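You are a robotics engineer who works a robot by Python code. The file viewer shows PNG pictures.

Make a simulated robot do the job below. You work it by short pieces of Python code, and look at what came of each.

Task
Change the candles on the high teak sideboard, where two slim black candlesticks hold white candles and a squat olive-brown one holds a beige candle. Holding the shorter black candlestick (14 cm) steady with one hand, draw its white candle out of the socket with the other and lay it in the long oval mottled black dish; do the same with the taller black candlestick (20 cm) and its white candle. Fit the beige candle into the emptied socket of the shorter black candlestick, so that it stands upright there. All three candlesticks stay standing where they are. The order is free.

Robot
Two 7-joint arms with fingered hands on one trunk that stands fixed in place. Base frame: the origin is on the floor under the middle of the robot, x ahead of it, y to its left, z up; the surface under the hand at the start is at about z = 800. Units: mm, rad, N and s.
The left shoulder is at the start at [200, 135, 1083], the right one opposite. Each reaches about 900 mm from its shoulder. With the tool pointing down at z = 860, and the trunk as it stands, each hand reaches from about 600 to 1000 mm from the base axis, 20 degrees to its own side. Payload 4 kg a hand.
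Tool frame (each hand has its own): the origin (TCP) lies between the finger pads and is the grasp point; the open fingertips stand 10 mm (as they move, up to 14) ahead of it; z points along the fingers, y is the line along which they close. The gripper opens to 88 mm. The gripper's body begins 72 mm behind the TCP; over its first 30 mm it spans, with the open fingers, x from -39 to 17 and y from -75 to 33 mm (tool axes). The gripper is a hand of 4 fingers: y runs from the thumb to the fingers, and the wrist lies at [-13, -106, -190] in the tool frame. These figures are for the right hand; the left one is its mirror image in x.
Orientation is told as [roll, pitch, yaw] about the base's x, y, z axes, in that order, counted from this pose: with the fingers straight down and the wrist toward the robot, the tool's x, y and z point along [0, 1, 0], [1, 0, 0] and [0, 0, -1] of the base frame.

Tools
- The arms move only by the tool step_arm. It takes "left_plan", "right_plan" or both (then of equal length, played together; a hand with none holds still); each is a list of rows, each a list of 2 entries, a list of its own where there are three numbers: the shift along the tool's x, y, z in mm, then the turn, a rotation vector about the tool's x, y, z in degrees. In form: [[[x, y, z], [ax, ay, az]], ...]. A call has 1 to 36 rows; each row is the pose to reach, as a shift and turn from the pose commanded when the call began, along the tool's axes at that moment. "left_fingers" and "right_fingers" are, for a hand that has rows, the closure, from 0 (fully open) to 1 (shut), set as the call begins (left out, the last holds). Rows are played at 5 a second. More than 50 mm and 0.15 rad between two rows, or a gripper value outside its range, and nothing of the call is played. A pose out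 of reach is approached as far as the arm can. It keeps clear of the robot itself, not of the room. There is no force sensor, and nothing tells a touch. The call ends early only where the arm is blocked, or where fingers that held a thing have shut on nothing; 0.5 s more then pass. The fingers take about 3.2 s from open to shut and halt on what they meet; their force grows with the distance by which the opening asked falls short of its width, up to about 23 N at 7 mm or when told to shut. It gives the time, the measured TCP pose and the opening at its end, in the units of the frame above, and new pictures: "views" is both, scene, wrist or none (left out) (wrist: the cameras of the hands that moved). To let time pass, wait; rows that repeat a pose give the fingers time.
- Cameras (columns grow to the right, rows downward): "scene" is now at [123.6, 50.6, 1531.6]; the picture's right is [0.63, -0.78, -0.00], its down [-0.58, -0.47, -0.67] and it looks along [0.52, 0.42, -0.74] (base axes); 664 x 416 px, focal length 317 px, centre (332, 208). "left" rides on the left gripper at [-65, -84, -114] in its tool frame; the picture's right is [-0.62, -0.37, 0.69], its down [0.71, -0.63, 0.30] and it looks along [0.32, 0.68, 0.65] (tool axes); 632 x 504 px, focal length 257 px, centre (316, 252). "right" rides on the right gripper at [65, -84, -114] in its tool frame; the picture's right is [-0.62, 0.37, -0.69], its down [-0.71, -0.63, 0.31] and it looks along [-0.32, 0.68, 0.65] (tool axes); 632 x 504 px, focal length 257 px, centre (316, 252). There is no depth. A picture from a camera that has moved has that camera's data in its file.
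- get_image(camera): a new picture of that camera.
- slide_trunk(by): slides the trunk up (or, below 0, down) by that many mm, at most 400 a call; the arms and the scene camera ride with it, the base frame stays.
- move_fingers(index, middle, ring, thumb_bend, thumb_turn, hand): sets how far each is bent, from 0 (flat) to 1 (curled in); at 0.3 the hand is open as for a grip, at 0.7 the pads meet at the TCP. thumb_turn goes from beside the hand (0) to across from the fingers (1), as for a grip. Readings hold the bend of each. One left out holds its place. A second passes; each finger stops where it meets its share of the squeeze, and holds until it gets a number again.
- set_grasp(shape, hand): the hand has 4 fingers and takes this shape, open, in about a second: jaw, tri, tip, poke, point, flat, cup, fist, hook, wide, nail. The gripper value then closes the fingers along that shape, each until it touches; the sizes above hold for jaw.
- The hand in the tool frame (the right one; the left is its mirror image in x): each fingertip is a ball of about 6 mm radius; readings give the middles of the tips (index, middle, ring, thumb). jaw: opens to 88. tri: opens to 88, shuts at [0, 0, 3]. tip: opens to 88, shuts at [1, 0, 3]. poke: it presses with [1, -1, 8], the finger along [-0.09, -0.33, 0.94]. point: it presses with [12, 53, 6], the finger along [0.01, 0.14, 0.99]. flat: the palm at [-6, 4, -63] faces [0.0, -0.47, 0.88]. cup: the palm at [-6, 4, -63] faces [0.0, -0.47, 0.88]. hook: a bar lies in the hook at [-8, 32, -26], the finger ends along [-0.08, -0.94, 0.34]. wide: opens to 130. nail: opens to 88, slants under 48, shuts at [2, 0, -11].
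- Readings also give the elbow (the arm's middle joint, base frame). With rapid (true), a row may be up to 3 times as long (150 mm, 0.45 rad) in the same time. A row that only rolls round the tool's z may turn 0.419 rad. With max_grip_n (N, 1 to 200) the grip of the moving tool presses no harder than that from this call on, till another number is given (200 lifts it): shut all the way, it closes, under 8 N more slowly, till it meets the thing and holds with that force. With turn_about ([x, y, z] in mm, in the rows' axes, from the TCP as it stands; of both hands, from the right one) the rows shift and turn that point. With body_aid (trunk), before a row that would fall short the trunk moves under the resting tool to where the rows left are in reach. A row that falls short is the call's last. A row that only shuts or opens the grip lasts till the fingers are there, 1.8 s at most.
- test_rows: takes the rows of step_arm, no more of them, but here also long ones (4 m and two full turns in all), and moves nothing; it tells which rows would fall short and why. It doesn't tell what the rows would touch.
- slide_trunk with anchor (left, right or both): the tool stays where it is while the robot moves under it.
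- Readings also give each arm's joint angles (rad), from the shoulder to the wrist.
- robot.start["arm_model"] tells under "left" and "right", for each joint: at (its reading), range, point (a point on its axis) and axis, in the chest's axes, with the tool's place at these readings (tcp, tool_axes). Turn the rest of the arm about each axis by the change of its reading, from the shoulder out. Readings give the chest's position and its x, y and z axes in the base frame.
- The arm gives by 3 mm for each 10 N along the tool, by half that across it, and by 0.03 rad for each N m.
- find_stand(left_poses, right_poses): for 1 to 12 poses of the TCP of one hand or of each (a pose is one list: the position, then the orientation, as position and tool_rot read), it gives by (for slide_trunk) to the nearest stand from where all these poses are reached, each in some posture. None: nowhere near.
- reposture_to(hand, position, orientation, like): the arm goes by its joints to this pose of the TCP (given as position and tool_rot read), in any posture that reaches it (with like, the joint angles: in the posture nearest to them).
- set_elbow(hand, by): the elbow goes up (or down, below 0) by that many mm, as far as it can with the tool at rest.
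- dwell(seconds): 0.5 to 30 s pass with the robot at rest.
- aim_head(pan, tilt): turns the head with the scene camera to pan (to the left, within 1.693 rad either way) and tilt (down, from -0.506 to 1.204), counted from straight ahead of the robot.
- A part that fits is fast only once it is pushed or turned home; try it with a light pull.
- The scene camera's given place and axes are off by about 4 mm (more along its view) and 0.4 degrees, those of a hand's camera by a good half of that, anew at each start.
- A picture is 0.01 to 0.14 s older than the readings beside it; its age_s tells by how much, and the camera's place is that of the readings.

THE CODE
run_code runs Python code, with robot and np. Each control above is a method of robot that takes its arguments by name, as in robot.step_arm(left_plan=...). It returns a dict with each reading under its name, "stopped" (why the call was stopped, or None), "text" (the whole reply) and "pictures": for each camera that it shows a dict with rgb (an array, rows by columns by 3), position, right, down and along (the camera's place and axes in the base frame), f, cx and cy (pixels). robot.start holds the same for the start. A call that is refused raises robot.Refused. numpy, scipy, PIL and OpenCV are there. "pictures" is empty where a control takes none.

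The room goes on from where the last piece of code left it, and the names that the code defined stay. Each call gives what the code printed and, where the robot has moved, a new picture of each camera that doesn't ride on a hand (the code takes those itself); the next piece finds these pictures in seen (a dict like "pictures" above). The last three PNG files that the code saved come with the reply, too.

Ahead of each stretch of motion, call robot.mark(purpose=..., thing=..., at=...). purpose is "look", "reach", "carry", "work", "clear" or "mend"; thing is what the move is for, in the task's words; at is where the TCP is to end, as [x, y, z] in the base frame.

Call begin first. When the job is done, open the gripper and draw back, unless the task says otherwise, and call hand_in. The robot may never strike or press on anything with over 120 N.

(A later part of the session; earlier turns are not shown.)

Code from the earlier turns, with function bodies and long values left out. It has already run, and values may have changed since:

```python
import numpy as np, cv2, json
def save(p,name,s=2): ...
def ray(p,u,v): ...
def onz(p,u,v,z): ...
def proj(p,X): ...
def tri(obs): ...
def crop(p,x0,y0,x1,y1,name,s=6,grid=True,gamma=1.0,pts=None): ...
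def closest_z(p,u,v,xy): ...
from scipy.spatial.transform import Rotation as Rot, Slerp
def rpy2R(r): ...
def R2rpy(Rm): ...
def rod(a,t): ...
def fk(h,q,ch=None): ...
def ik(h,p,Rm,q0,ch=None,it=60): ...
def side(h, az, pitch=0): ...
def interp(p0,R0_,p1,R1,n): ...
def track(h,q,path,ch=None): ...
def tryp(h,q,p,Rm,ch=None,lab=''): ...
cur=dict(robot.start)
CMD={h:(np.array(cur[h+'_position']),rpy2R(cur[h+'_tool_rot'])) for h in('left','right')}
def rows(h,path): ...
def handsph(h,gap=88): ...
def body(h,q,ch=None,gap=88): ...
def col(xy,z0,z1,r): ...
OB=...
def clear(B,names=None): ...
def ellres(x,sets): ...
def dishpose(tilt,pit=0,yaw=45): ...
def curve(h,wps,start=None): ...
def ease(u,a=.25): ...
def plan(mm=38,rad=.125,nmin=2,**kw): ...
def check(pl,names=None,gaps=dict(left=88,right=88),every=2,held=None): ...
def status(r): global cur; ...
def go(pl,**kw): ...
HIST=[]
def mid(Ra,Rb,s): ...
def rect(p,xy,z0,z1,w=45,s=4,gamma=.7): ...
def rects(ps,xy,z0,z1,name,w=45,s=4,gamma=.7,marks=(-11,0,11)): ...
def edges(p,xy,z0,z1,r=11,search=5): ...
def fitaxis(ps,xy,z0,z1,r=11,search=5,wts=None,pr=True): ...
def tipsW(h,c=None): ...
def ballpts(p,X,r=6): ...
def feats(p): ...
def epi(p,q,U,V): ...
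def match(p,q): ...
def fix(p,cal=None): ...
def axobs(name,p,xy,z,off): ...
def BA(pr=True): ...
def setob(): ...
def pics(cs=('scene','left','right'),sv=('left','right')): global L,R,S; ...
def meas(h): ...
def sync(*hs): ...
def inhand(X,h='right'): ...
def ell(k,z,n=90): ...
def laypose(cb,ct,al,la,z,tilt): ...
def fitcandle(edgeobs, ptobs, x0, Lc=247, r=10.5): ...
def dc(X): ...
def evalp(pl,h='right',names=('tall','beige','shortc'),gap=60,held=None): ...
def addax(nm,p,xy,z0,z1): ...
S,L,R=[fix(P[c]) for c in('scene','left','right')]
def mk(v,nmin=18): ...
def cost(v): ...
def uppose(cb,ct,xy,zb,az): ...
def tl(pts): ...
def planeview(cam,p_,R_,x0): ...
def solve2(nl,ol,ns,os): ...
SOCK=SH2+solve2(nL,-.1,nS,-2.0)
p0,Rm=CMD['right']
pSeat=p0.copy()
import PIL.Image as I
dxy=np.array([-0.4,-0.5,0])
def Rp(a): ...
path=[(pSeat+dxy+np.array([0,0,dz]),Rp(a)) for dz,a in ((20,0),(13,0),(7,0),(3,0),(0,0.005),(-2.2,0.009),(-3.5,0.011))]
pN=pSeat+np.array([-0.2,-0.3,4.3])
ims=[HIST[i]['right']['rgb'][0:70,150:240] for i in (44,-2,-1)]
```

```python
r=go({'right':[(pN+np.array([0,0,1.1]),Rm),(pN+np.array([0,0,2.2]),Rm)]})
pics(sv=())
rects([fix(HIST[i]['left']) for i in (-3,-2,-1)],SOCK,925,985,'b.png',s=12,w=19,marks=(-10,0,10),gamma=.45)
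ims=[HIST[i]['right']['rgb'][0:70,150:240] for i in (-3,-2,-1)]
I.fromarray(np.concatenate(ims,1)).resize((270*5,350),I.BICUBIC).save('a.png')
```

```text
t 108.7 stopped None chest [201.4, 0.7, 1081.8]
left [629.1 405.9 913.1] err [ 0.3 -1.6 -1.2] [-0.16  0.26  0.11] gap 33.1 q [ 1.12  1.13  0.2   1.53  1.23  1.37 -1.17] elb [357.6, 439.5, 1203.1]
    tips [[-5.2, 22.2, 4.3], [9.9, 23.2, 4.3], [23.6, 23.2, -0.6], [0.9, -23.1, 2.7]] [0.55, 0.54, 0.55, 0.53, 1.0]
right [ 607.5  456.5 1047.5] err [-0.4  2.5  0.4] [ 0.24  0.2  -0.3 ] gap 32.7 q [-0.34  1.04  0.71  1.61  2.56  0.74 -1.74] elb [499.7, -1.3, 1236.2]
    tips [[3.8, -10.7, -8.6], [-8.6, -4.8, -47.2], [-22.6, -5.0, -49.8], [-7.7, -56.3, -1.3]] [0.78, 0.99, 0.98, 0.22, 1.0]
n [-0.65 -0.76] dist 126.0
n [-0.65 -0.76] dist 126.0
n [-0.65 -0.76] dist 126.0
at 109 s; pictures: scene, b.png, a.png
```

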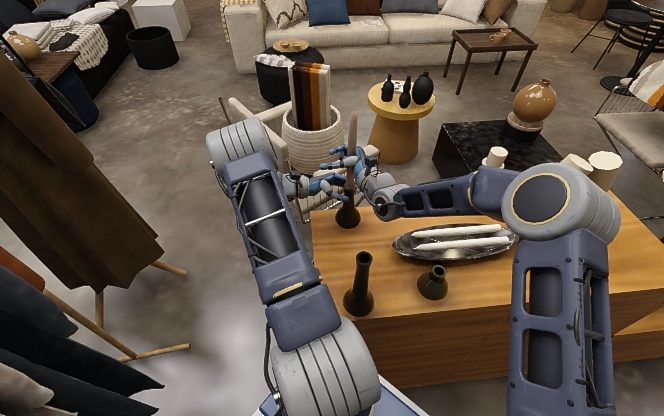

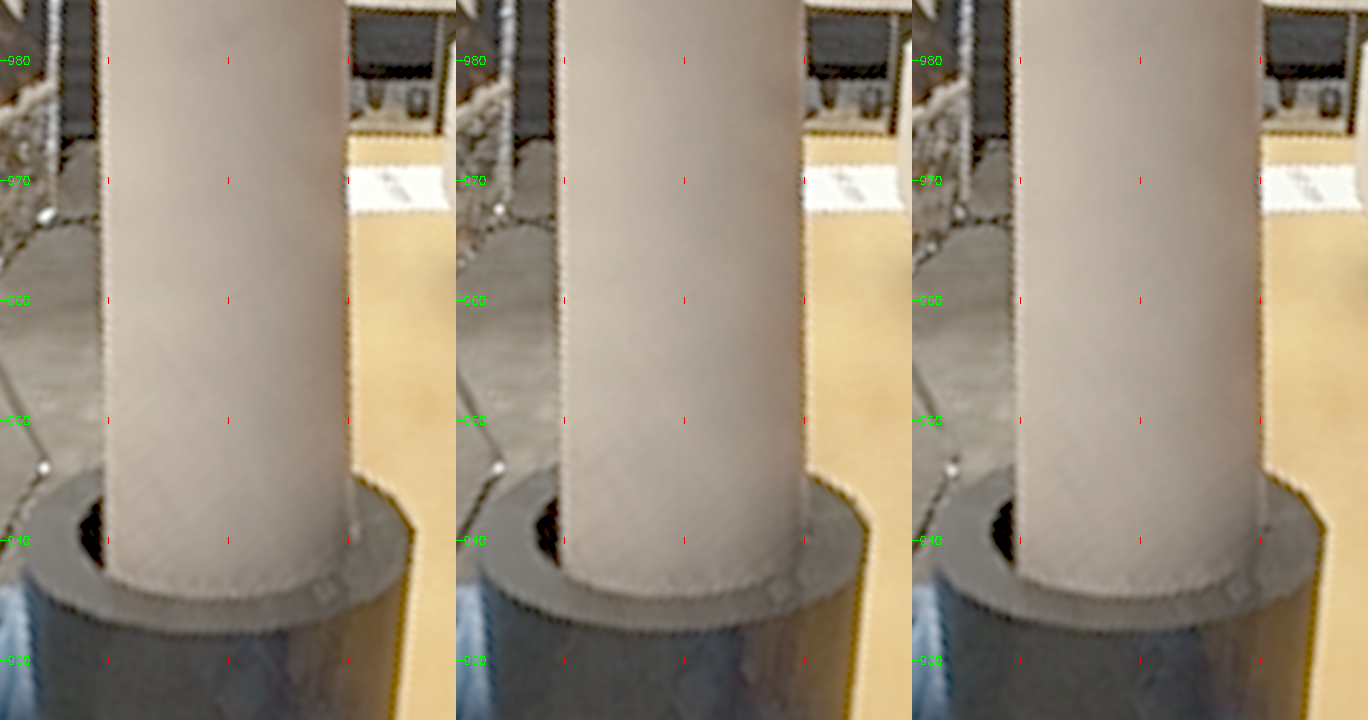

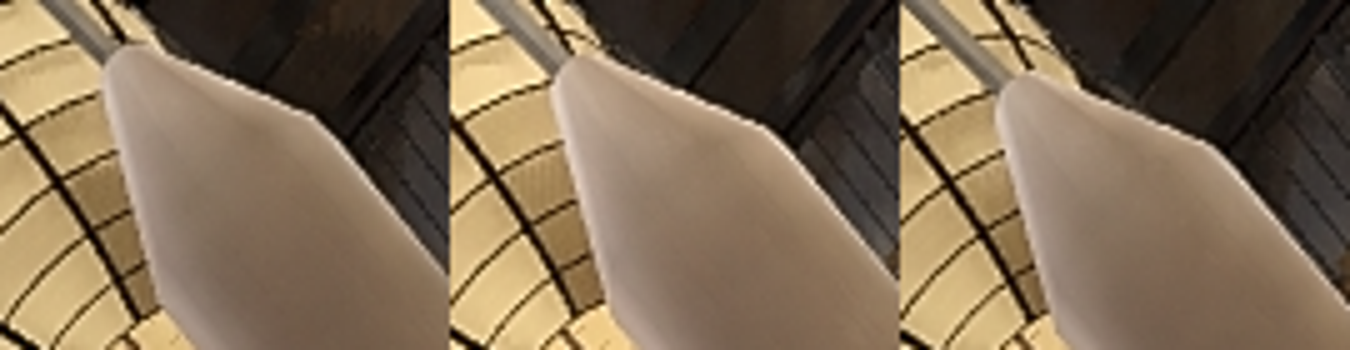

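```python
from scipy import ndimage as ndi
def rimg(p,xy,z0,z1,w,s): 
    a=rect(p,xy,z0,z1,w=w,s=s,gamma=1.0)
    if isinstance(a,tuple): a=a[0]
    return np.asarray(a).astype(float)
idx=[41,42,43,44,45,len(HIST)-3,len(HIST)-2,len(HIST)-1]
T=[]
for i in idx:
    a=rimg(fix(HIST[i]['left']),(626.8,407.5),937,1000,8,8).mean(2)
    a=ndi.gaussian_filter(a,3)/ndi.gaussian_filter(a,(22,3))-1
    T.append(a)
I.fromarray(np.clip(128+np.concatenate(T,1)*3000,0,255).astype('uint8')).save('a.png')
def shift(a,b):
    best=[]
    for dy in range(-60,61):
        for dx in range(-8,9,2):
            A=a[70:-70,12:-12]; B=np.roll(b,(dy,dx),(0,1))[70:-70,12:-12]
            best.append((np.corrcoef(A.ravel(),B.ravel())[0,1],dy/8,dx/8))
    return max(best)
for j in range(len(idx)): print(idx[j],'vs pressed',np.round(shift(T[5],T[j]),2),' vs 42',np.round(shift(T[1],T[j]),2))
rects([fix(HIST[i]['scene']) for i in (42,44,-3,-2,-1)],(631,408),1140,1185,'b.png',s=12,w=12,marks=(0,),gamma=.8)
rects([fix(HIST[i]['right']) for i in (42,44,-3,-2,-1)],(631,408),1140,1185,'c.png',s=12,w=12,marks=(0,),gamma=.8)
```

```text
41 vs pressed [ 0.22 -4.88  1.  ]  vs 42 [0.72 0.   0.  ]
42 vs pressed [ 0.13  0.   -0.25]  vs 42 [1. 0. 0.]
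43 vs pressed [0.45 0.12 0.  ]  vs 42 [ 0.44  5.5  -1.  ]
44 vs pressed [0.49 0.25 0.  ]  vs 42 [ 0.45  5.25 -1.  ]
45 vs pressed [ 0.48  0.25 -0.25]  vs 42 [ 0.46  5.38 -1.  ]
48 vs pressed [1. 0. 0.]  vs 42 [ 0.13 -0.25  0.  ]
49 vs pressed [0.62 0.   0.25]  vs 42 [0.15 0.12 0.75]
50 vs pressed [0.75 0.12 0.  ]  vs 42 [ 0.16  5.5  -0.25]
n [ 0.57 -0.82] dist 624.0
n [ 0.57 -0.82] dist 624.0
n [ 0.57 -0.82] dist 625.0
n [ 0.57 -0.82] dist 624.0
n [ 0.57 -0.82] dist 624.0
n [ 0.8 -0.6] dist 109.0
n [ 0.8 -0.6] dist 110.0
n [ 0.79 -0.62] dist 109.0
n [ 0.8 -0.6] dist 110.0
n [ 0.8 -0.6] dist 110.0
at 109 s; pictures: a.png, b.png, c.png
```

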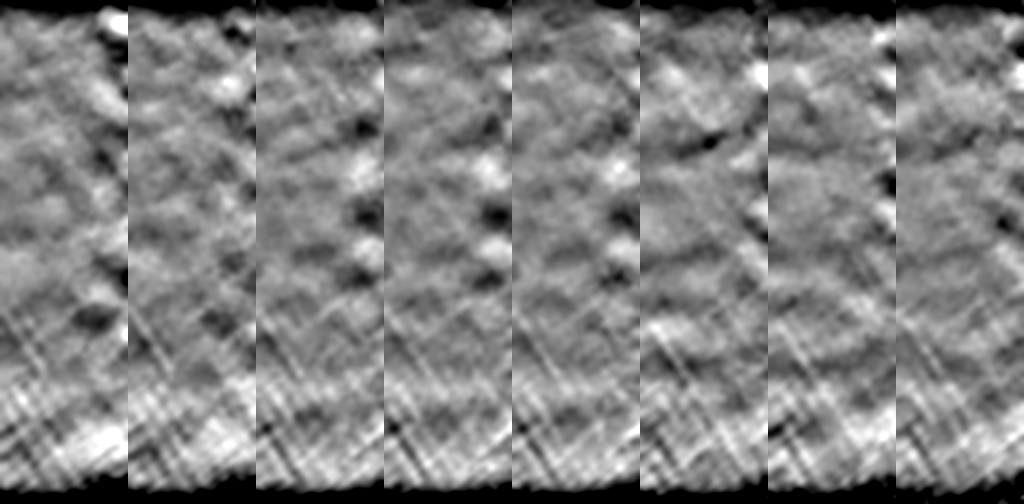

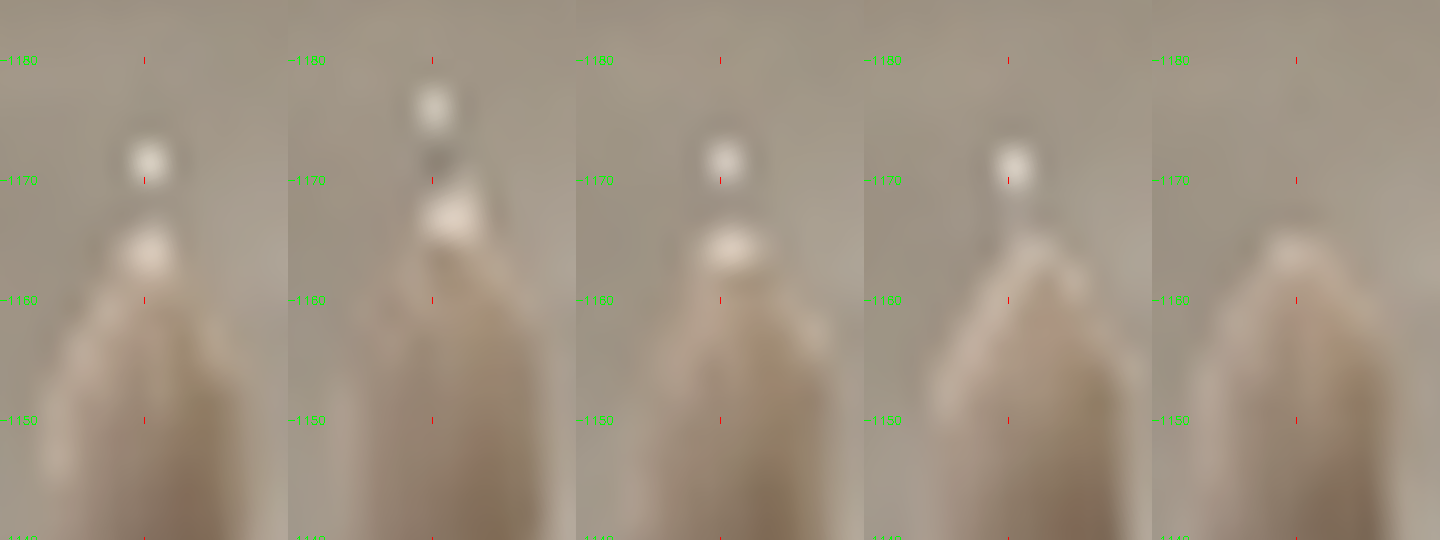

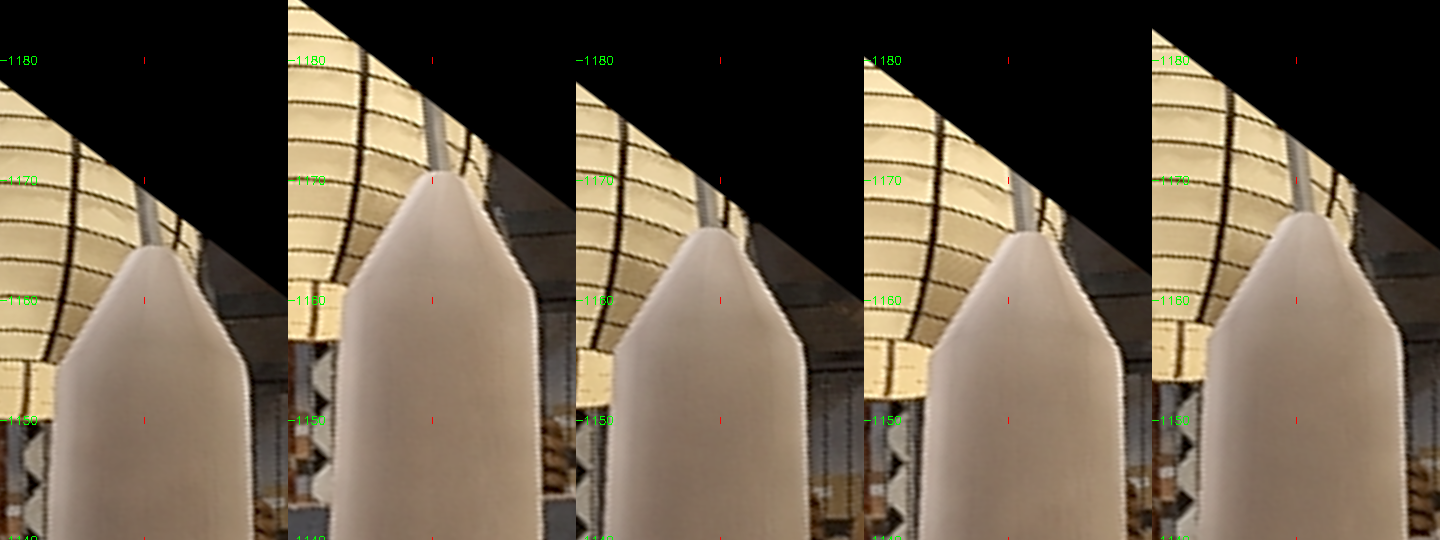

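```python
def ecc(a,b,box,up=4):
    x0,y0,x1,y1=box
    A=cv2.resize(cv2.cvtColor(a,cv2.COLOR_RGB2GRAY).astype('float32'),None,fx=up,fy=up,interpolation=cv2.INTER_CUBIC)
    Bm=cv2.resize(cv2.cvtColor(b,cv2.COLOR_RGB2GRAY).astype('float32'),None,fx=up,fy=up,interpolation=cv2.INTER_CUBIC)
    m=16*up
    A=cv2.copyMakeBorder(A,m,m,m,m,cv2.BORDER_REPLICATE);Bm=cv2.copyMakeBorder(Bm,m,m,m,m,cv2.BORDER_REPLICATE)
    t=A[y0*up+m:y1*up+m,x0*up+m:x1*up+m]; w=Bm[y0*up:y1*up+2*m,x0*up:x1*up+2*m]
    res=cv2.matchTemplate(w,t,cv2.TM_CCOEFF_NORMED); _,mx,_,loc=cv2.minMaxLoc(res)
    return ((loc[0]-m)/up,(loc[1]-m)/up,round(mx,2))
N=len(HIST)
for i in (41,42,43,44,N-3,N-2,N-1):
    a,b=HIST[N-3]['left']['rgb'],HIST[i]['left']['rgb']
    ar,br=HIST[N-3]['right']['rgb'],HIST[i]['right']['rgb']
    print(i,'Lcam palm',ecc(a,b,(550,100,620,165),8),'ringf',ecc(a,b,(415,45,480,95),8),'bg',ecc(a,b,(40,80,200,180),8),'rim',ecc(a,b,(372,270,390,295),8),'base',ecc(a,b,(205,400,320,460),8))
    print('      Rcam tip',ecc(ar,br,(172,16,200,45),8),'bg',ecc(ar,br,(400,40,560,170),8),'lamp',ecc(ar,br,(95,10,160,80),8),'Lhand',ecc(ar,br,(300,400,420,470),8))
```

```text
41 Lcam palm (0.5, -3.625, 0.93) ringf (0.75, -4.25, 0.99) bg (-0.125, -0.125, 0.99) rim (0.375, 0.375, 0.97) base (0.125, 0.25, 1.0)
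      Rcam tip (-1.0, 4.0, 0.92) bg (0.0, -2.625, 0.97) lamp (-1.75, -0.5, 0.94) Lhand (1.5, 0.75, 0.97)
42 Lcam palm (0.75, -2.875, 0.95) ringf (0.125, -2.875, 0.99) bg (-0.125, -0.125, 0.99) rim (0.25, 0.375, 0.97) base (0.0, 0.25, 1.0)
      Rcam tip (-1.875, 2.0, 0.92) bg (-0.5, -1.625, 0.98) lamp (-1.875, -1.5, 0.96) Lhand (0.75, 0.25, 0.98)
43 Lcam palm (5.25, -5.125, 0.93) ringf (4.75, -7.125, 0.99) bg (-0.125, -0.125, 0.99) rim (0.375, 0.375, 0.98) base (0.125, 0.25, 1.0)
      Rcam tip (-0.875, 5.0, 0.92) bg (-0.125, -3.375, 0.97) lamp (-2.0, -0.375, 0.95) Lhand (3.0, -0.25, 0.97)
44 Lcam palm (12.5, -12.875, 0.88) ringf (10.875, -16.0, 0.89) bg (-0.125, -0.125, 0.99) rim (0.5, 0.25, 0.98) base (0.125, 0.25, 1.0)
      Rcam tip (-0.75, 5.125, 0.92) bg (-0.125, -3.0, 0.96) lamp (-1.5, 0.25, 0.94) Lhand (5.25, 1.375, 0.93)
48 Lcam palm (0.0, 0.0, 1.0) ringf (0.0, 0.0, 1.0) bg (0.0, 0.0, 1.0) rim (0.0, 0.0, 1.0) base (0.0, 0.0, 1.0)
      Rcam tip (0.0, 0.0, 1.0) bg (0.0, 0.0, 1.0) lamp (0.0, 0.0, 1.0) Lhand (0.0, 0.0, 1.0)
49 Lcam palm (3.25, -2.25, 0.95) ringf (3.0, -2.125, 0.99) bg (-0.125, -0.25, 0.99) rim (0.125, -0.125, 1.0) base (0.125, -0.25, 1.0)
      Rcam tip (0.25, 2.125, 0.92) bg (-1.5, -1.75, 0.98) lamp (-3.0, -1.125, 0.95) Lhand (0.5, -0.625, 0.98)
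50 Lcam palm (8.25, -6.375, 0.9) ringf (6.75, -9.625, 0.98) bg (-0.125, -0.125, 0.99) rim (-0.125, -0.25, 1.0) base (-0.125, -0.25, 1.0)
      Rcam tip (-0.875, 5.75, 0.91) bg (-0.625, -2.25, 0.97) lamp (-1.875, 0.125, 0.95) Lhand (3.625, 0.0, 0.94)
at 109 s; pictures: none, as the robot has not moved
```

```python
pUp=pSeat+np.array([0,0,35.5])
robot.mark(purpose='work',thing='beige candle',at=[float(a) for a in pUp])
p_now=CMD['right'][0].copy()
r=go({'right':[(p_now+(pUp-p_now)*s,Rm) for s in (0.2,0.5,0.8,1.0)]})
pics(sv=())
rects([S,L],SOCK,920,985,'a.png',s=15,w=22,marks=(-10,0,10),gamma=.5)
```

```text
t 110.0 stopped None chest [201.4, 0.8, 1081.7]
left [629.2 406.1 913.1] err [ 0.4 -1.4 -1.2] [-0.16  0.26  0.11] gap 30.3 q [ 1.12  1.13  0.2   1.52  1.23  1.37 -1.17] elb [357.6, 439.5, 1203.1]
    tips [[-5.2, 22.2, 4.3], [9.9, 23.2, 4.3], [23.6, 23.2, -0.6], [-0.8, -22.9, 2.8]] [0.55, 0.54, 0.55, 0.57, 1.0]
right [ 608.1  455.8 1077.4] err [0.  1.5 1.3] [ 0.31 -0.02 -0.3 ] gap 32.7 q [-0.33  0.99  0.74  1.62  2.57  0.69 -1.73] elb [491.4, -9.7, 1255.9]
    tips [[3.8, -10.7, -8.6], [-8.6, -4.8, -47.2], [-22.6, -5.0, -49.8], [-7.7, -56.3, -1.3]] [0.78, 0.99, 0.98, 0.22, 1.0]
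n [ 0.57 -0.82] dist 620.0
n [-0.65 -0.76] dist 126.0
at 110 s; pictures: scene, a.png
```

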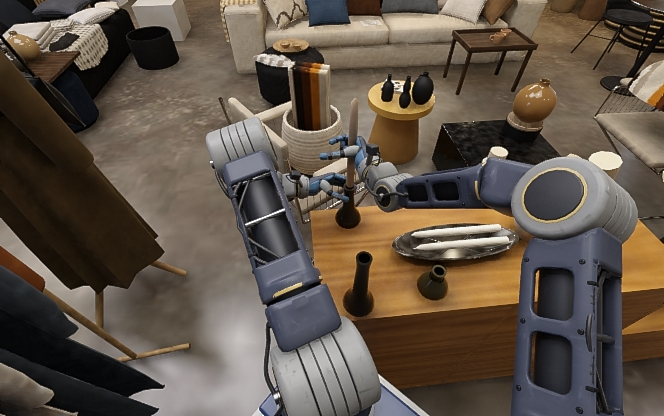

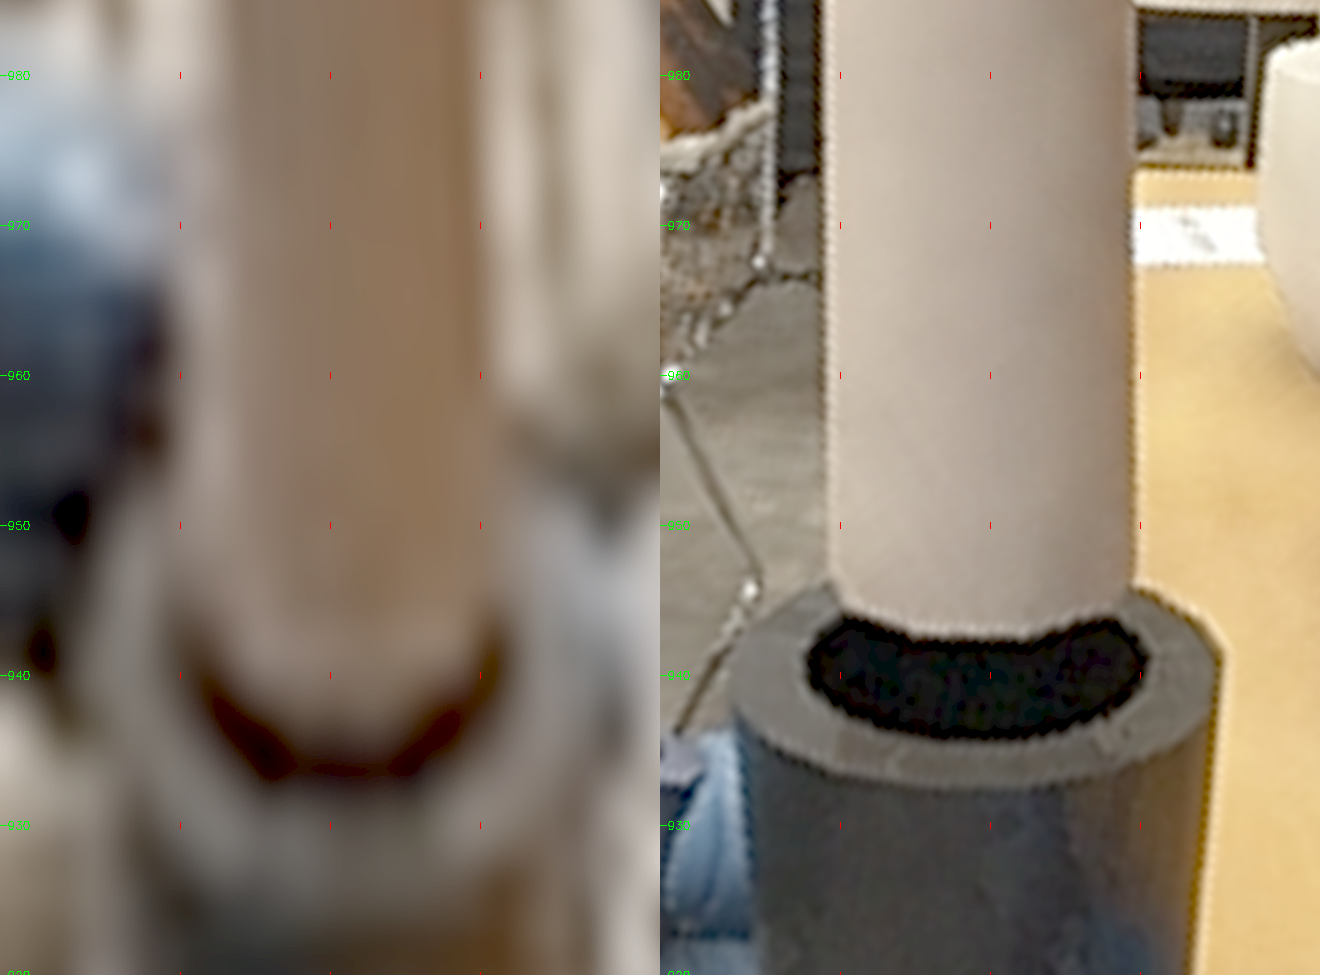

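```python
dxy=np.array([-0.15,-0.2,0])
robot.mark(purpose='work',thing='beige candle',at=[float(a) for a in pSeat+dxy+np.array([0,0,3.5])])
r=go({'right':[(pSeat+dxy+np.array([0,0,dz]),Rm) for dz in (32.5,29,25.5)]})
ez=meas('right')[0][2]-CMD['right'][0][2]
pics(sv=())
rects([S,L],SOCK,920,985,'a.png',s=10,w=22,marks=(-10,0,10),gamma=.5)
if ez<1.3:
    path=[(pSeat+np.array([0,0,dz]),Rp(a)) for dz,a in ((20,0),(13,0),(7,0.002),(3,0.004),(0,0.010),(-2.0,0.014))]
    r=go({'right':path})
    pics(sv=())
    rects([S,L],SOCK,920,985,'b.png',s=15,w=22,marks=(-10,0,10),gamma=.5)
```

```text
t 111.0 stopped None chest [201.4, 0.7, 1081.7]
left [629.1 406.1 913.1] err [ 0.3 -1.4 -1.2] [-0.16  0.26  0.11] gap 30.3 q [ 1.12  1.13  0.2   1.52  1.23  1.37 -1.17] elb [357.6, 439.5, 1203.1]
    tips [[-5.2, 22.2, 4.3], [9.9, 23.2, 4.3], [23.6, 23.2, -0.6], [-0.8, -22.9, 2.8]] [0.55, 0.54, 0.55, 0.57, 1.0]
right [ 607.5  455.1 1066.3] err [-0.4  1.   0.2] [ 0.31 -0.02 -0.3 ] gap 32.7 q [-0.33  1.01  0.73  1.62  2.57  0.71 -1.73] elb [495.1, -8.2, 1250.3]
    tips [[3.8, -10.7, -8.6], [-8.6, -4.8, -47.2], [-22.6, -5.0, -49.8], [-7.7, -56.3, -1.3]] [0.78, 0.99, 0.98, 0.22, 1.0]
n [ 0.57 -0.82] dist 620.0
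n [-0.65 -0.76] dist 126.0
t 112.5 stopped None chest [201.0, 0.5, 1082.0]
left [629.  405.9 913.1] err [ 0.2 -1.6 -1.2] [-0.16  0.26  0.11] gap 30.2 q [ 1.12  1.13  0.2   1.52  1.23  1.37 -1.17] elb [357.6, 439.5, 1203.1]
    tips [[-5.2, 22.2, 4.3], [9.9, 23.2, 4.3], [23.6, 23.2, -0.6], [-0.8, -22.9, 2.8]] [0.55, 0.54, 0.55, 0.57, 1.0]
right [ 608.2  456.7 1045. ] err [0.1 2.4 6.4] [-0.33 -0.47 -0.21] gap 32.7 q [-0.35  1.05  0.71  1.61  2.56  0.75 -1.74] elb [498.9, -3.7, 1237.7]
    tips [[3.8, -10.7, -8.6], [-8.6, -4.8, -47.2], [-21.8, -6.6, -49.9], [-7.7, -56.3, -1.3]] [0.78, 0.99, 0.98, 0.22, 1.0]
n [ 0.57 -0.82] dist 620.0
n [-0.65 -0.76] dist 126.0
at 112 s; pictures: scene, a.png, b.png
```

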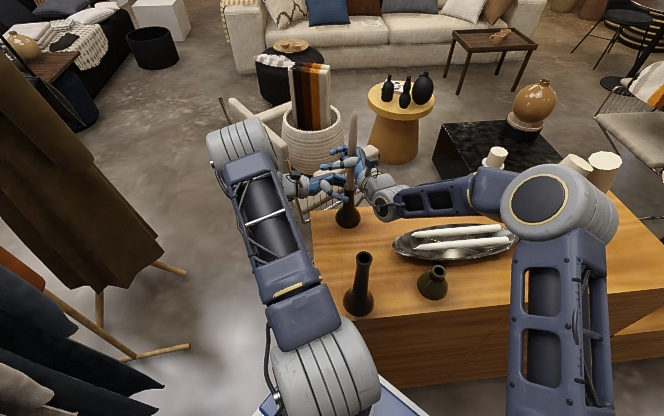

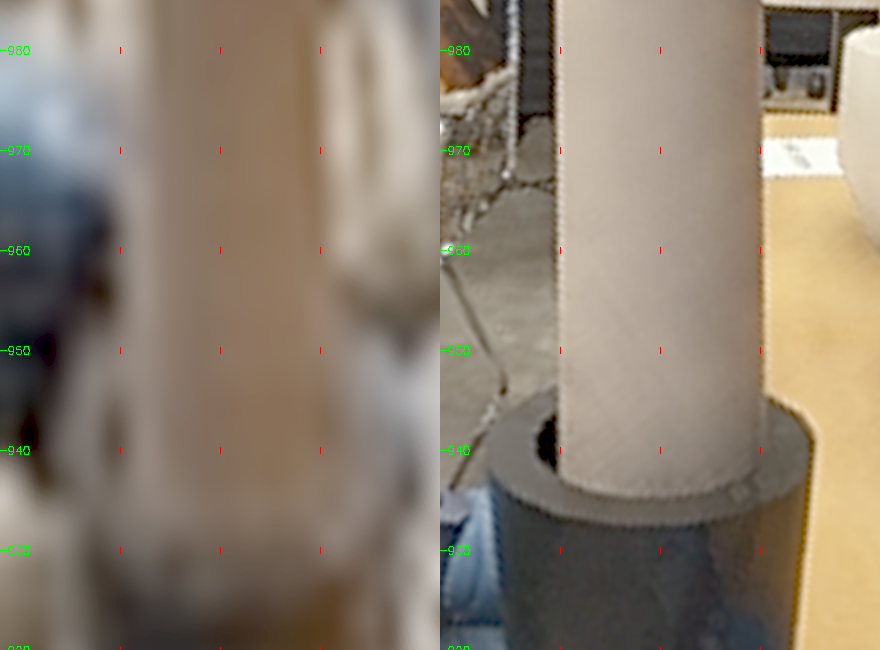

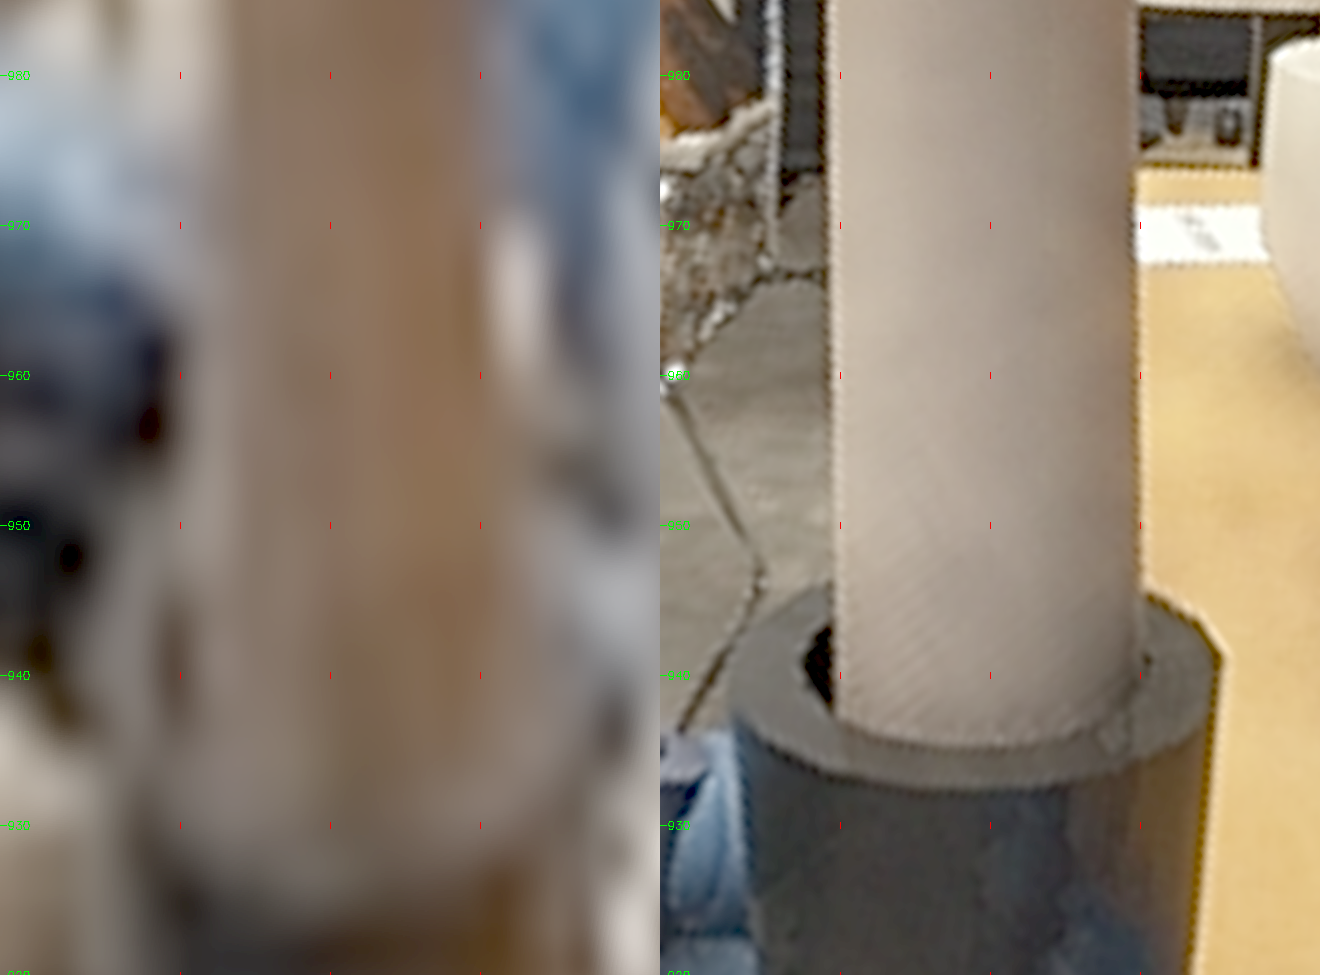

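```python
for i in (48,len(HIST)-1):
    a,b=HIST[48]['left']['rgb'],HIST[i]['left']['rgb']
    ar,br=HIST[48]['right']['rgb'],HIST[i]['right']['rgb']
    print(i,'palm',ecc(a,b,(550,100,620,165),8),'ringf',ecc(a,b,(415,45,480,95),8),'base',ecc(a,b,(205,400,320,460),8),'tip',ecc(ar,br,(172,16,200,45),8))
pRel=pSeat+np.array([0,0,3.0])
zR=Rm[:,2]; pL0,RL0=CMD['left']; zL=RL0[:,2]
keepCMD=dict(CMD); CMD['right']=(pRel,Rp(0.003))
endR=pRel-160*zR+np.array([0,0,35]); endL=pL0-115*zL+np.array([0,0,15])
plB=plan(mm=25,nmin=9,right=[(pRel-80*zR+np.array([0,0,5]),Rm),(endR,Rm)],left=[(pL0-55*zL+np.array([0,0,2]),RL0),(endL,RL0)])
print(endR,endL,len(plB['right']))
for (a,_),(b,_) in zip(plB['right'],plB['left']): print((Rm.T@(a-pRel)).round(1),(RL0.T@(b-pL0)).round(1))
print(OB.keys())
check(plB,every=2)
t_=robot.test_rows(left_plan=rows('left',plB['left']),right_plan=rows('right',plB['right'])); print(t_['text'][:600])
CMD.update(keepCMD)
```

```text
48 palm (0.0, 0.0, 1.0) ringf (0.0, 0.0, 1.0) base (0.0, 0.0, 1.0) tip (0.0, 0.0, 1.0)
53 palm (-1.25, -0.5, 0.93) ringf (-0.75, -1.25, 0.99) base (-0.125, -0.375, 1.0) tip (-0.875, 4.5, 0.89)
[ 657.28  302.07 1077.77] [609.21 518.28 953.14] 9
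[ 0.1 -0.  -5.6] [ 0.1 -0.  -4. ]
[  0.5  -0.  -22.2] [  0.3  -0.  -15.8]
[  1.9  -0.1 -46.5] [ -0.3   0.  -33.3]
[  4.   -0.2 -70.6] [ -1.5   0.  -50.9]
[  7.4  -0.4 -94.2] [ -3.5   0.  -68.3]
[  14.5   -0.8 -117.5] [ -6.6   0.  -85.7]
[  24.5   -1.3 -139.9] [ -10.5    0.1 -102.8]
[  32.2   -1.7 -154.9] [ -13.6    0.1 -114.3]
[  35.    -1.9 -159.8] [ -14.7    0.1 -118.1]
dict_keys(['tall', 'short', 'olive', 'vase', 'c1', 'c2', 'dish'])
rows 9
0 r [ 610.  449. 1044.] [-0.33  1.06  0.71  1.62  2.53  0.74 -1.73] {'short': (54, 11)} LR 55 low 982
0 l [628. 411. 915.] [ 1.12  1.14  0.2   1.5   1.22  1.38 -1.16] {'short': (16, 0)} LR 55 low 884
2 r [ 622.  410. 1045.] [-0.23  1.02  0.72  1.7   2.46  0.77 -1.68] {} LR 79 low 984
2 l [623. 440. 921.] [ 1.14  1.16  0.18  1.4   1.19  1.43 -1.09] {'short': (26, 0)} LR 79 low 891
4 r [ 637.  365. 1050.] [-0.12  0.99  0.72  1.77  2.36  0.78 -1.62] {} LR 117 low 990
4 l [617. 473. 932.] [ 1.16  1.19  0.16  1.28  1.17  1.49 -1.01] {'short': (51, 0)} LR 117 low 901
6 r [ 651.  321. 1067.] [-0.01  0.93  0.74  1.83  2.25  0.78 -1.54] {} LR 183 low 1007
6 l [612. 504. 946.] [ 1.18  1.22  0.15  1.14  1.15  1.56 -0.92] {} LR 183 low 915
8 r [ 657.  302. 1078.] [ 0.05  0.91  0.75  1.84  2.2   0.78 -1.49] {} LR 215 low 1017
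8 l [609. 518. 953.] [ 1.18  1.24  0.15  1.07  1.14  1.59 -0.88] {} LR 215 low 922
every row is in reach
left fingertips at the last pose, as now bent (base frame): [[632.0, 517.0, 956.0], [633.0, 520.0, 943.0], [631.0, 526.0, 929.0], [587.0, 511.0, 952.0]]
right fingertips at the last pose, as now bent (base frame): [[650.0, 292.0, 1075.0], [666.0, 257.0, 1061.0], [665.0, 253.0, 1048.0], [604.0, 284.0, 1066.0]]
every row is in reach
left fingertips at the last pose, as now bent (base frame): [[632.0, 517.0, 956.0], [633.0, 520.0, 943.0], [631.0, 526.0, 929.0], [587.0, 511.0, 952.0]]
right fingertips at the last pose, as now bent (base frame): [[650.0, 292.0, 1075.0], [666.0, 257.0, 1061.0], [665.0, 253.0, 1048.0], [604.0, 284.0, 1066.0]]
at 112 s; pictures: scene
```

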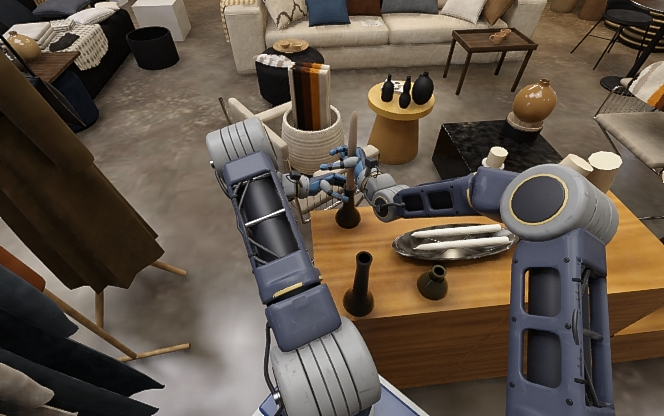

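```python
robot.mark(purpose='clear',thing='beige candle',at=[float(a) for a in endR])
r=go({'right':[(pSeat+np.array([0,0,1.0]),Rp(0.008)),(pRel,Rp(0.003))]})
r=robot.move_fingers(index=0.3,middle=0.3,ring=0.3,hand='right'); status(r)
pics(sv=('left','right'))
rects([S,L,R],SOCK,900,1190,'a.png',s=3.4,w=45,marks=(-10,0,10),gamma=.6)
```

```text
t 113.3 stopped None chest [201.3, 0.7, 1081.6]
left [629.2 406.  913.1] err [ 0.4 -1.5 -1.2] [-0.17  0.32  0.11] gap 30.2 q [ 1.12  1.13  0.2   1.52  1.23  1.37 -1.17] elb [357.6, 439.5, 1203.1]
    tips [[-5.2, 22.2, 4.3], [9.9, 23.2, 4.3], [23.6, 23.2, -0.6], [-0.8, -22.9, 2.8]] [0.55, 0.54, 0.55, 0.57, 1.0]
right [ 607.9  456.7 1045.5] err [-0.2  2.4  1.9] [ 0.02 -0.05 -0.11] gap 32.7 q [-0.34  1.05  0.71  1.61  2.55  0.74 -1.73] elb [500.1, -1.2, 1237.9]
    tips [[3.8, -10.7, -8.6], [-8.6, -4.8, -47.2], [-21.6, -6.4, -49.6], [-7.7, -56.3, -1.3]] [0.78, 0.99, 0.98, 0.22, 1.0]
t 114.5 stopped None chest [201.4, 0.7, 1081.7]
left [629.1 406.1 913.2] err [ 0.3 -1.4 -1.1] [-0.16  0.26  0.11] gap 30.2 q [ 1.12  1.13  0.2   1.53  1.23  1.37 -1.17] elb [357.6, 439.5, 1203.1]
    tips [[-5.2, 22.2, 4.3], [9.9, 23.2, 4.3], [23.6, 23.2, -0.6], [-0.8, -22.9, 2.8]] [0.55, 0.54, 0.55, 0.57, 1.0]
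right [ 608.   455.3 1043. ] err [-0.1  1.  -0.6] [0.27 0.27 0.04] gap 70.8 q [-0.34  1.05  0.71  1.61  2.55  0.74 -1.73] elb [502.7, -6.0, 1235.0]
n [ 0.57 -0.82] dist 620.0
n [-0.65 -0.76] dist 126.0
n [ 0.82 -0.58] dist 107.0
at 114 s; pictures: scene, left.png, right.png, a.png
```

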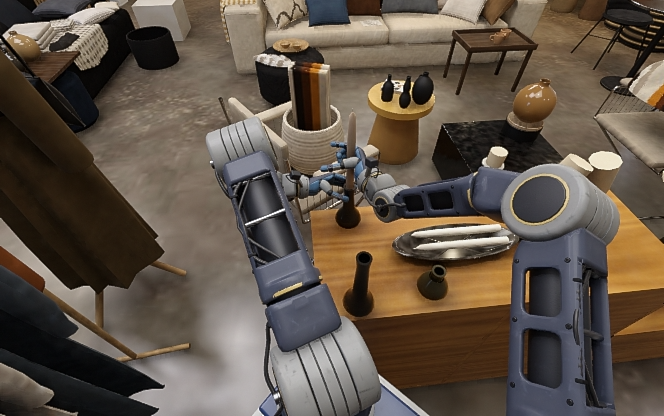

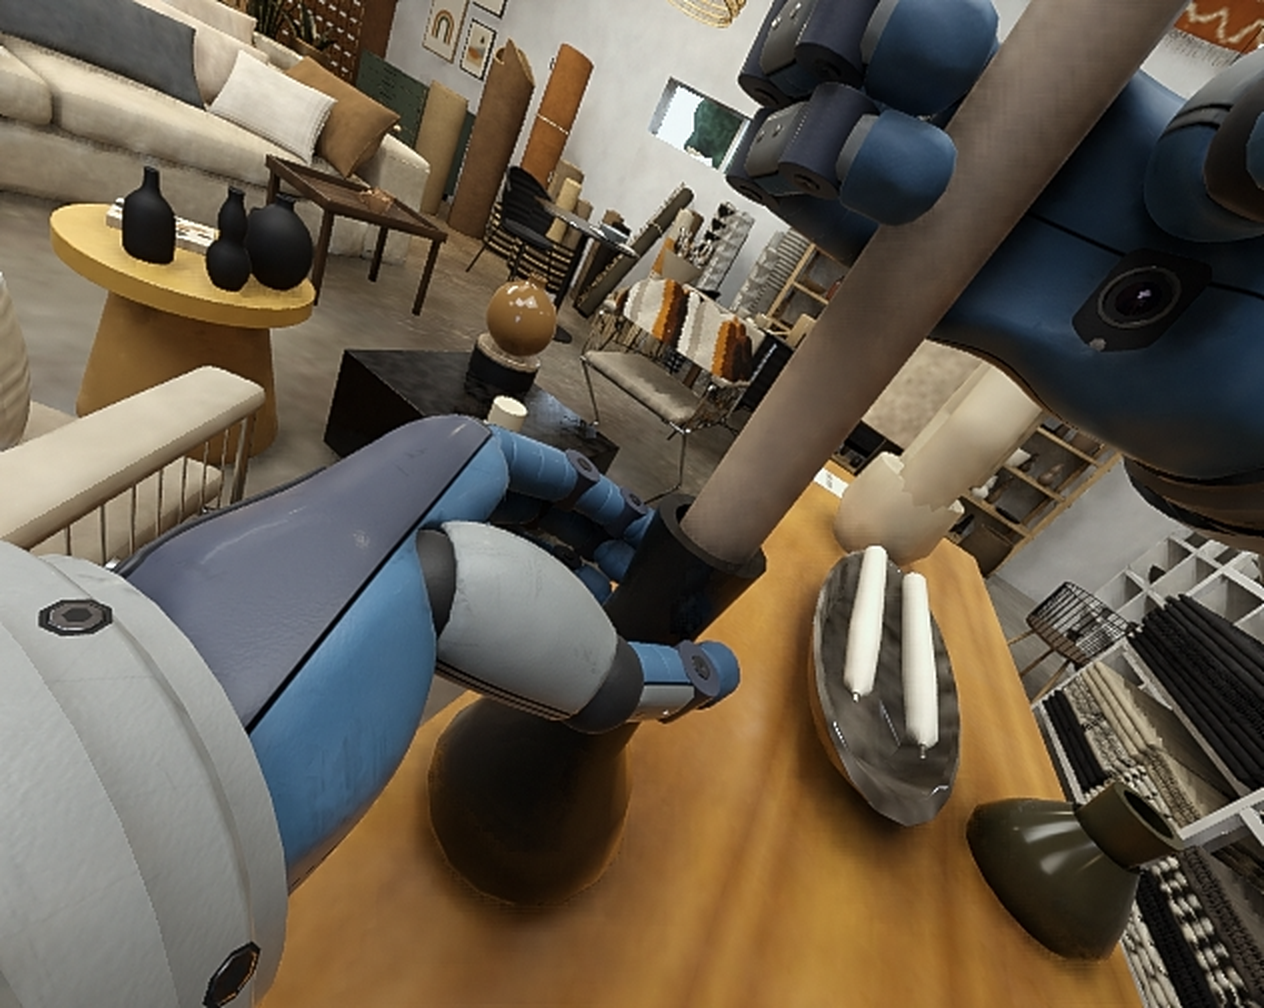

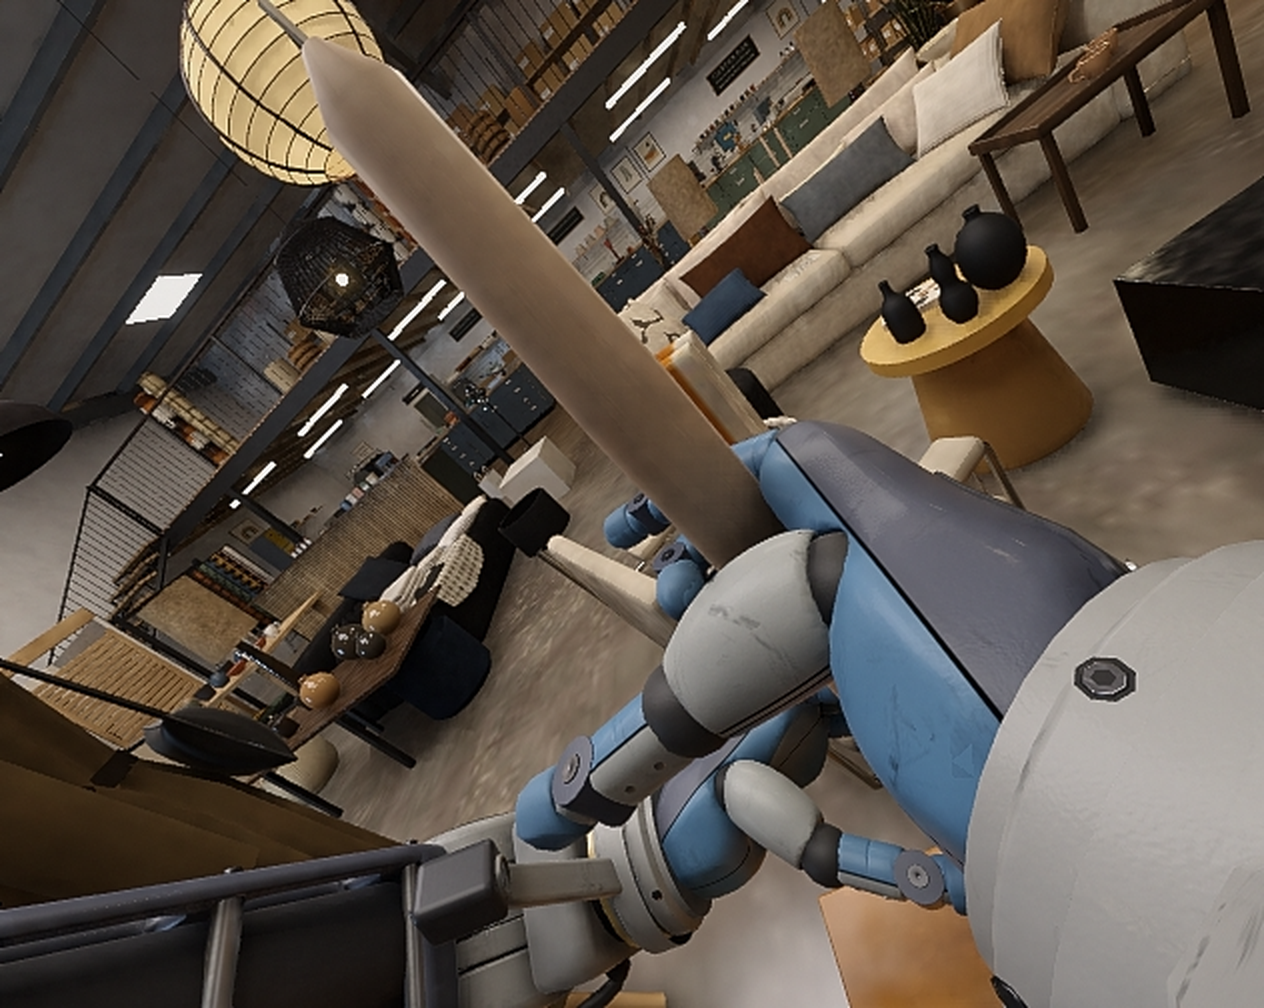

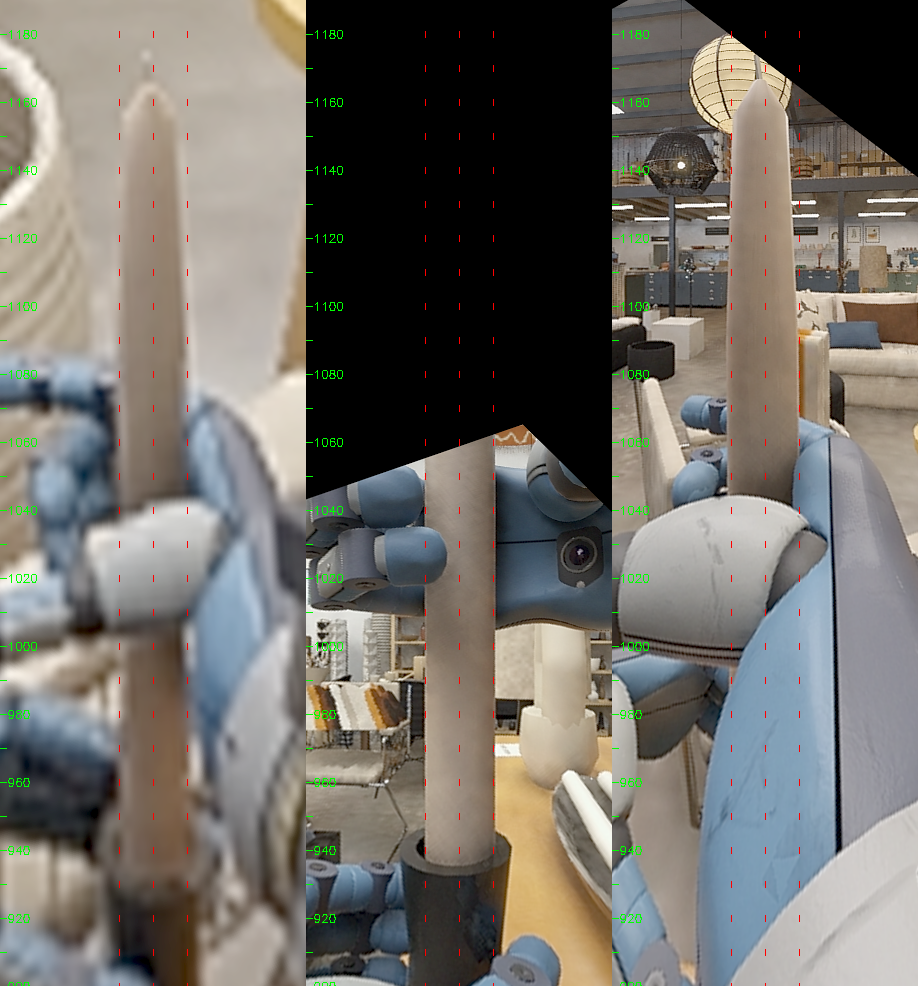

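```python
print(cur['right_bend'],cur['right_fingertips'])
pics(sv=('left',))
```

```text
[0.48, 0.81, 0.82, 0.16, 1.0] [[4.1, 28.4, 5.1], [-7.6, 2.4, -23.0], [-22.6, -0.1, -27.9], [-11.1, -55.5, -2.6]]
at 114 s; pictures: left.png
```

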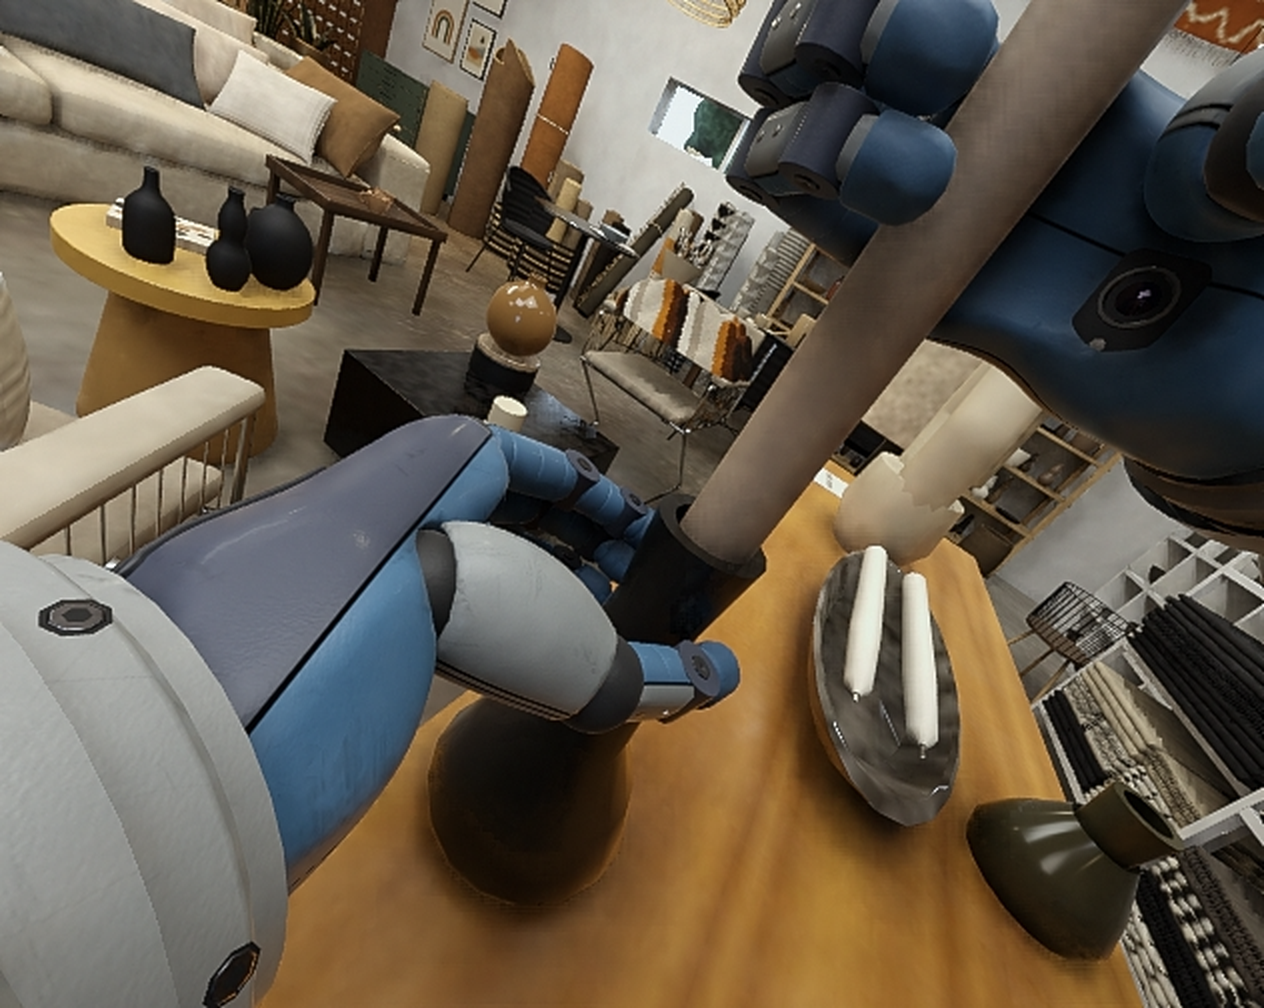

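```python
robot.mark(purpose='clear',thing='shorter black candlestick',at=[float(a) for a in endL])
r=go({'left':[CMD['left']]},left_fingers=0.0)
print(cur['right_bend'],cur['right_fingertips']); print(cur['left_bend'],cur['left_fingertips'])
pics(sv=('left',))
```

```text
t 115.8 stopped None chest [201.4, 0.7, 1081.7]
left [629.2 406.1 913.1] err [ 0.4 -1.4 -1.2] [-0.16  0.26  0.11] gap 87.8 q [ 1.12  1.13  0.2   1.52  1.23  1.37 -1.17] elb [357.6, 439.5, 1203.1]
right [ 608.   455.3 1043. ] err [-0.1  1.  -0.6] [0.27 0.27 0.04] gap 91.4 q [-0.34  1.05  0.71  1.61  2.55  0.74 -1.73] elb [502.7, -6.0, 1235.0]
[0.3, 0.49, 0.59, 0.17, 1.0] [[5.6, 49.6, 2.5], [-9.0, 31.7, -3.7], [-22.0, 23.9, -8.7], [-11.1, -55.5, -2.6]]
[0.3, 0.3, 0.3, 0.33, 0.97] [[-4.9, 49.4, 1.7], [8.5, 49.8, 3.3], [22.5, 50.6, -0.3], [0.0, -49.5, 0.4]]
at 116 s; pictures: scene, left.png
```

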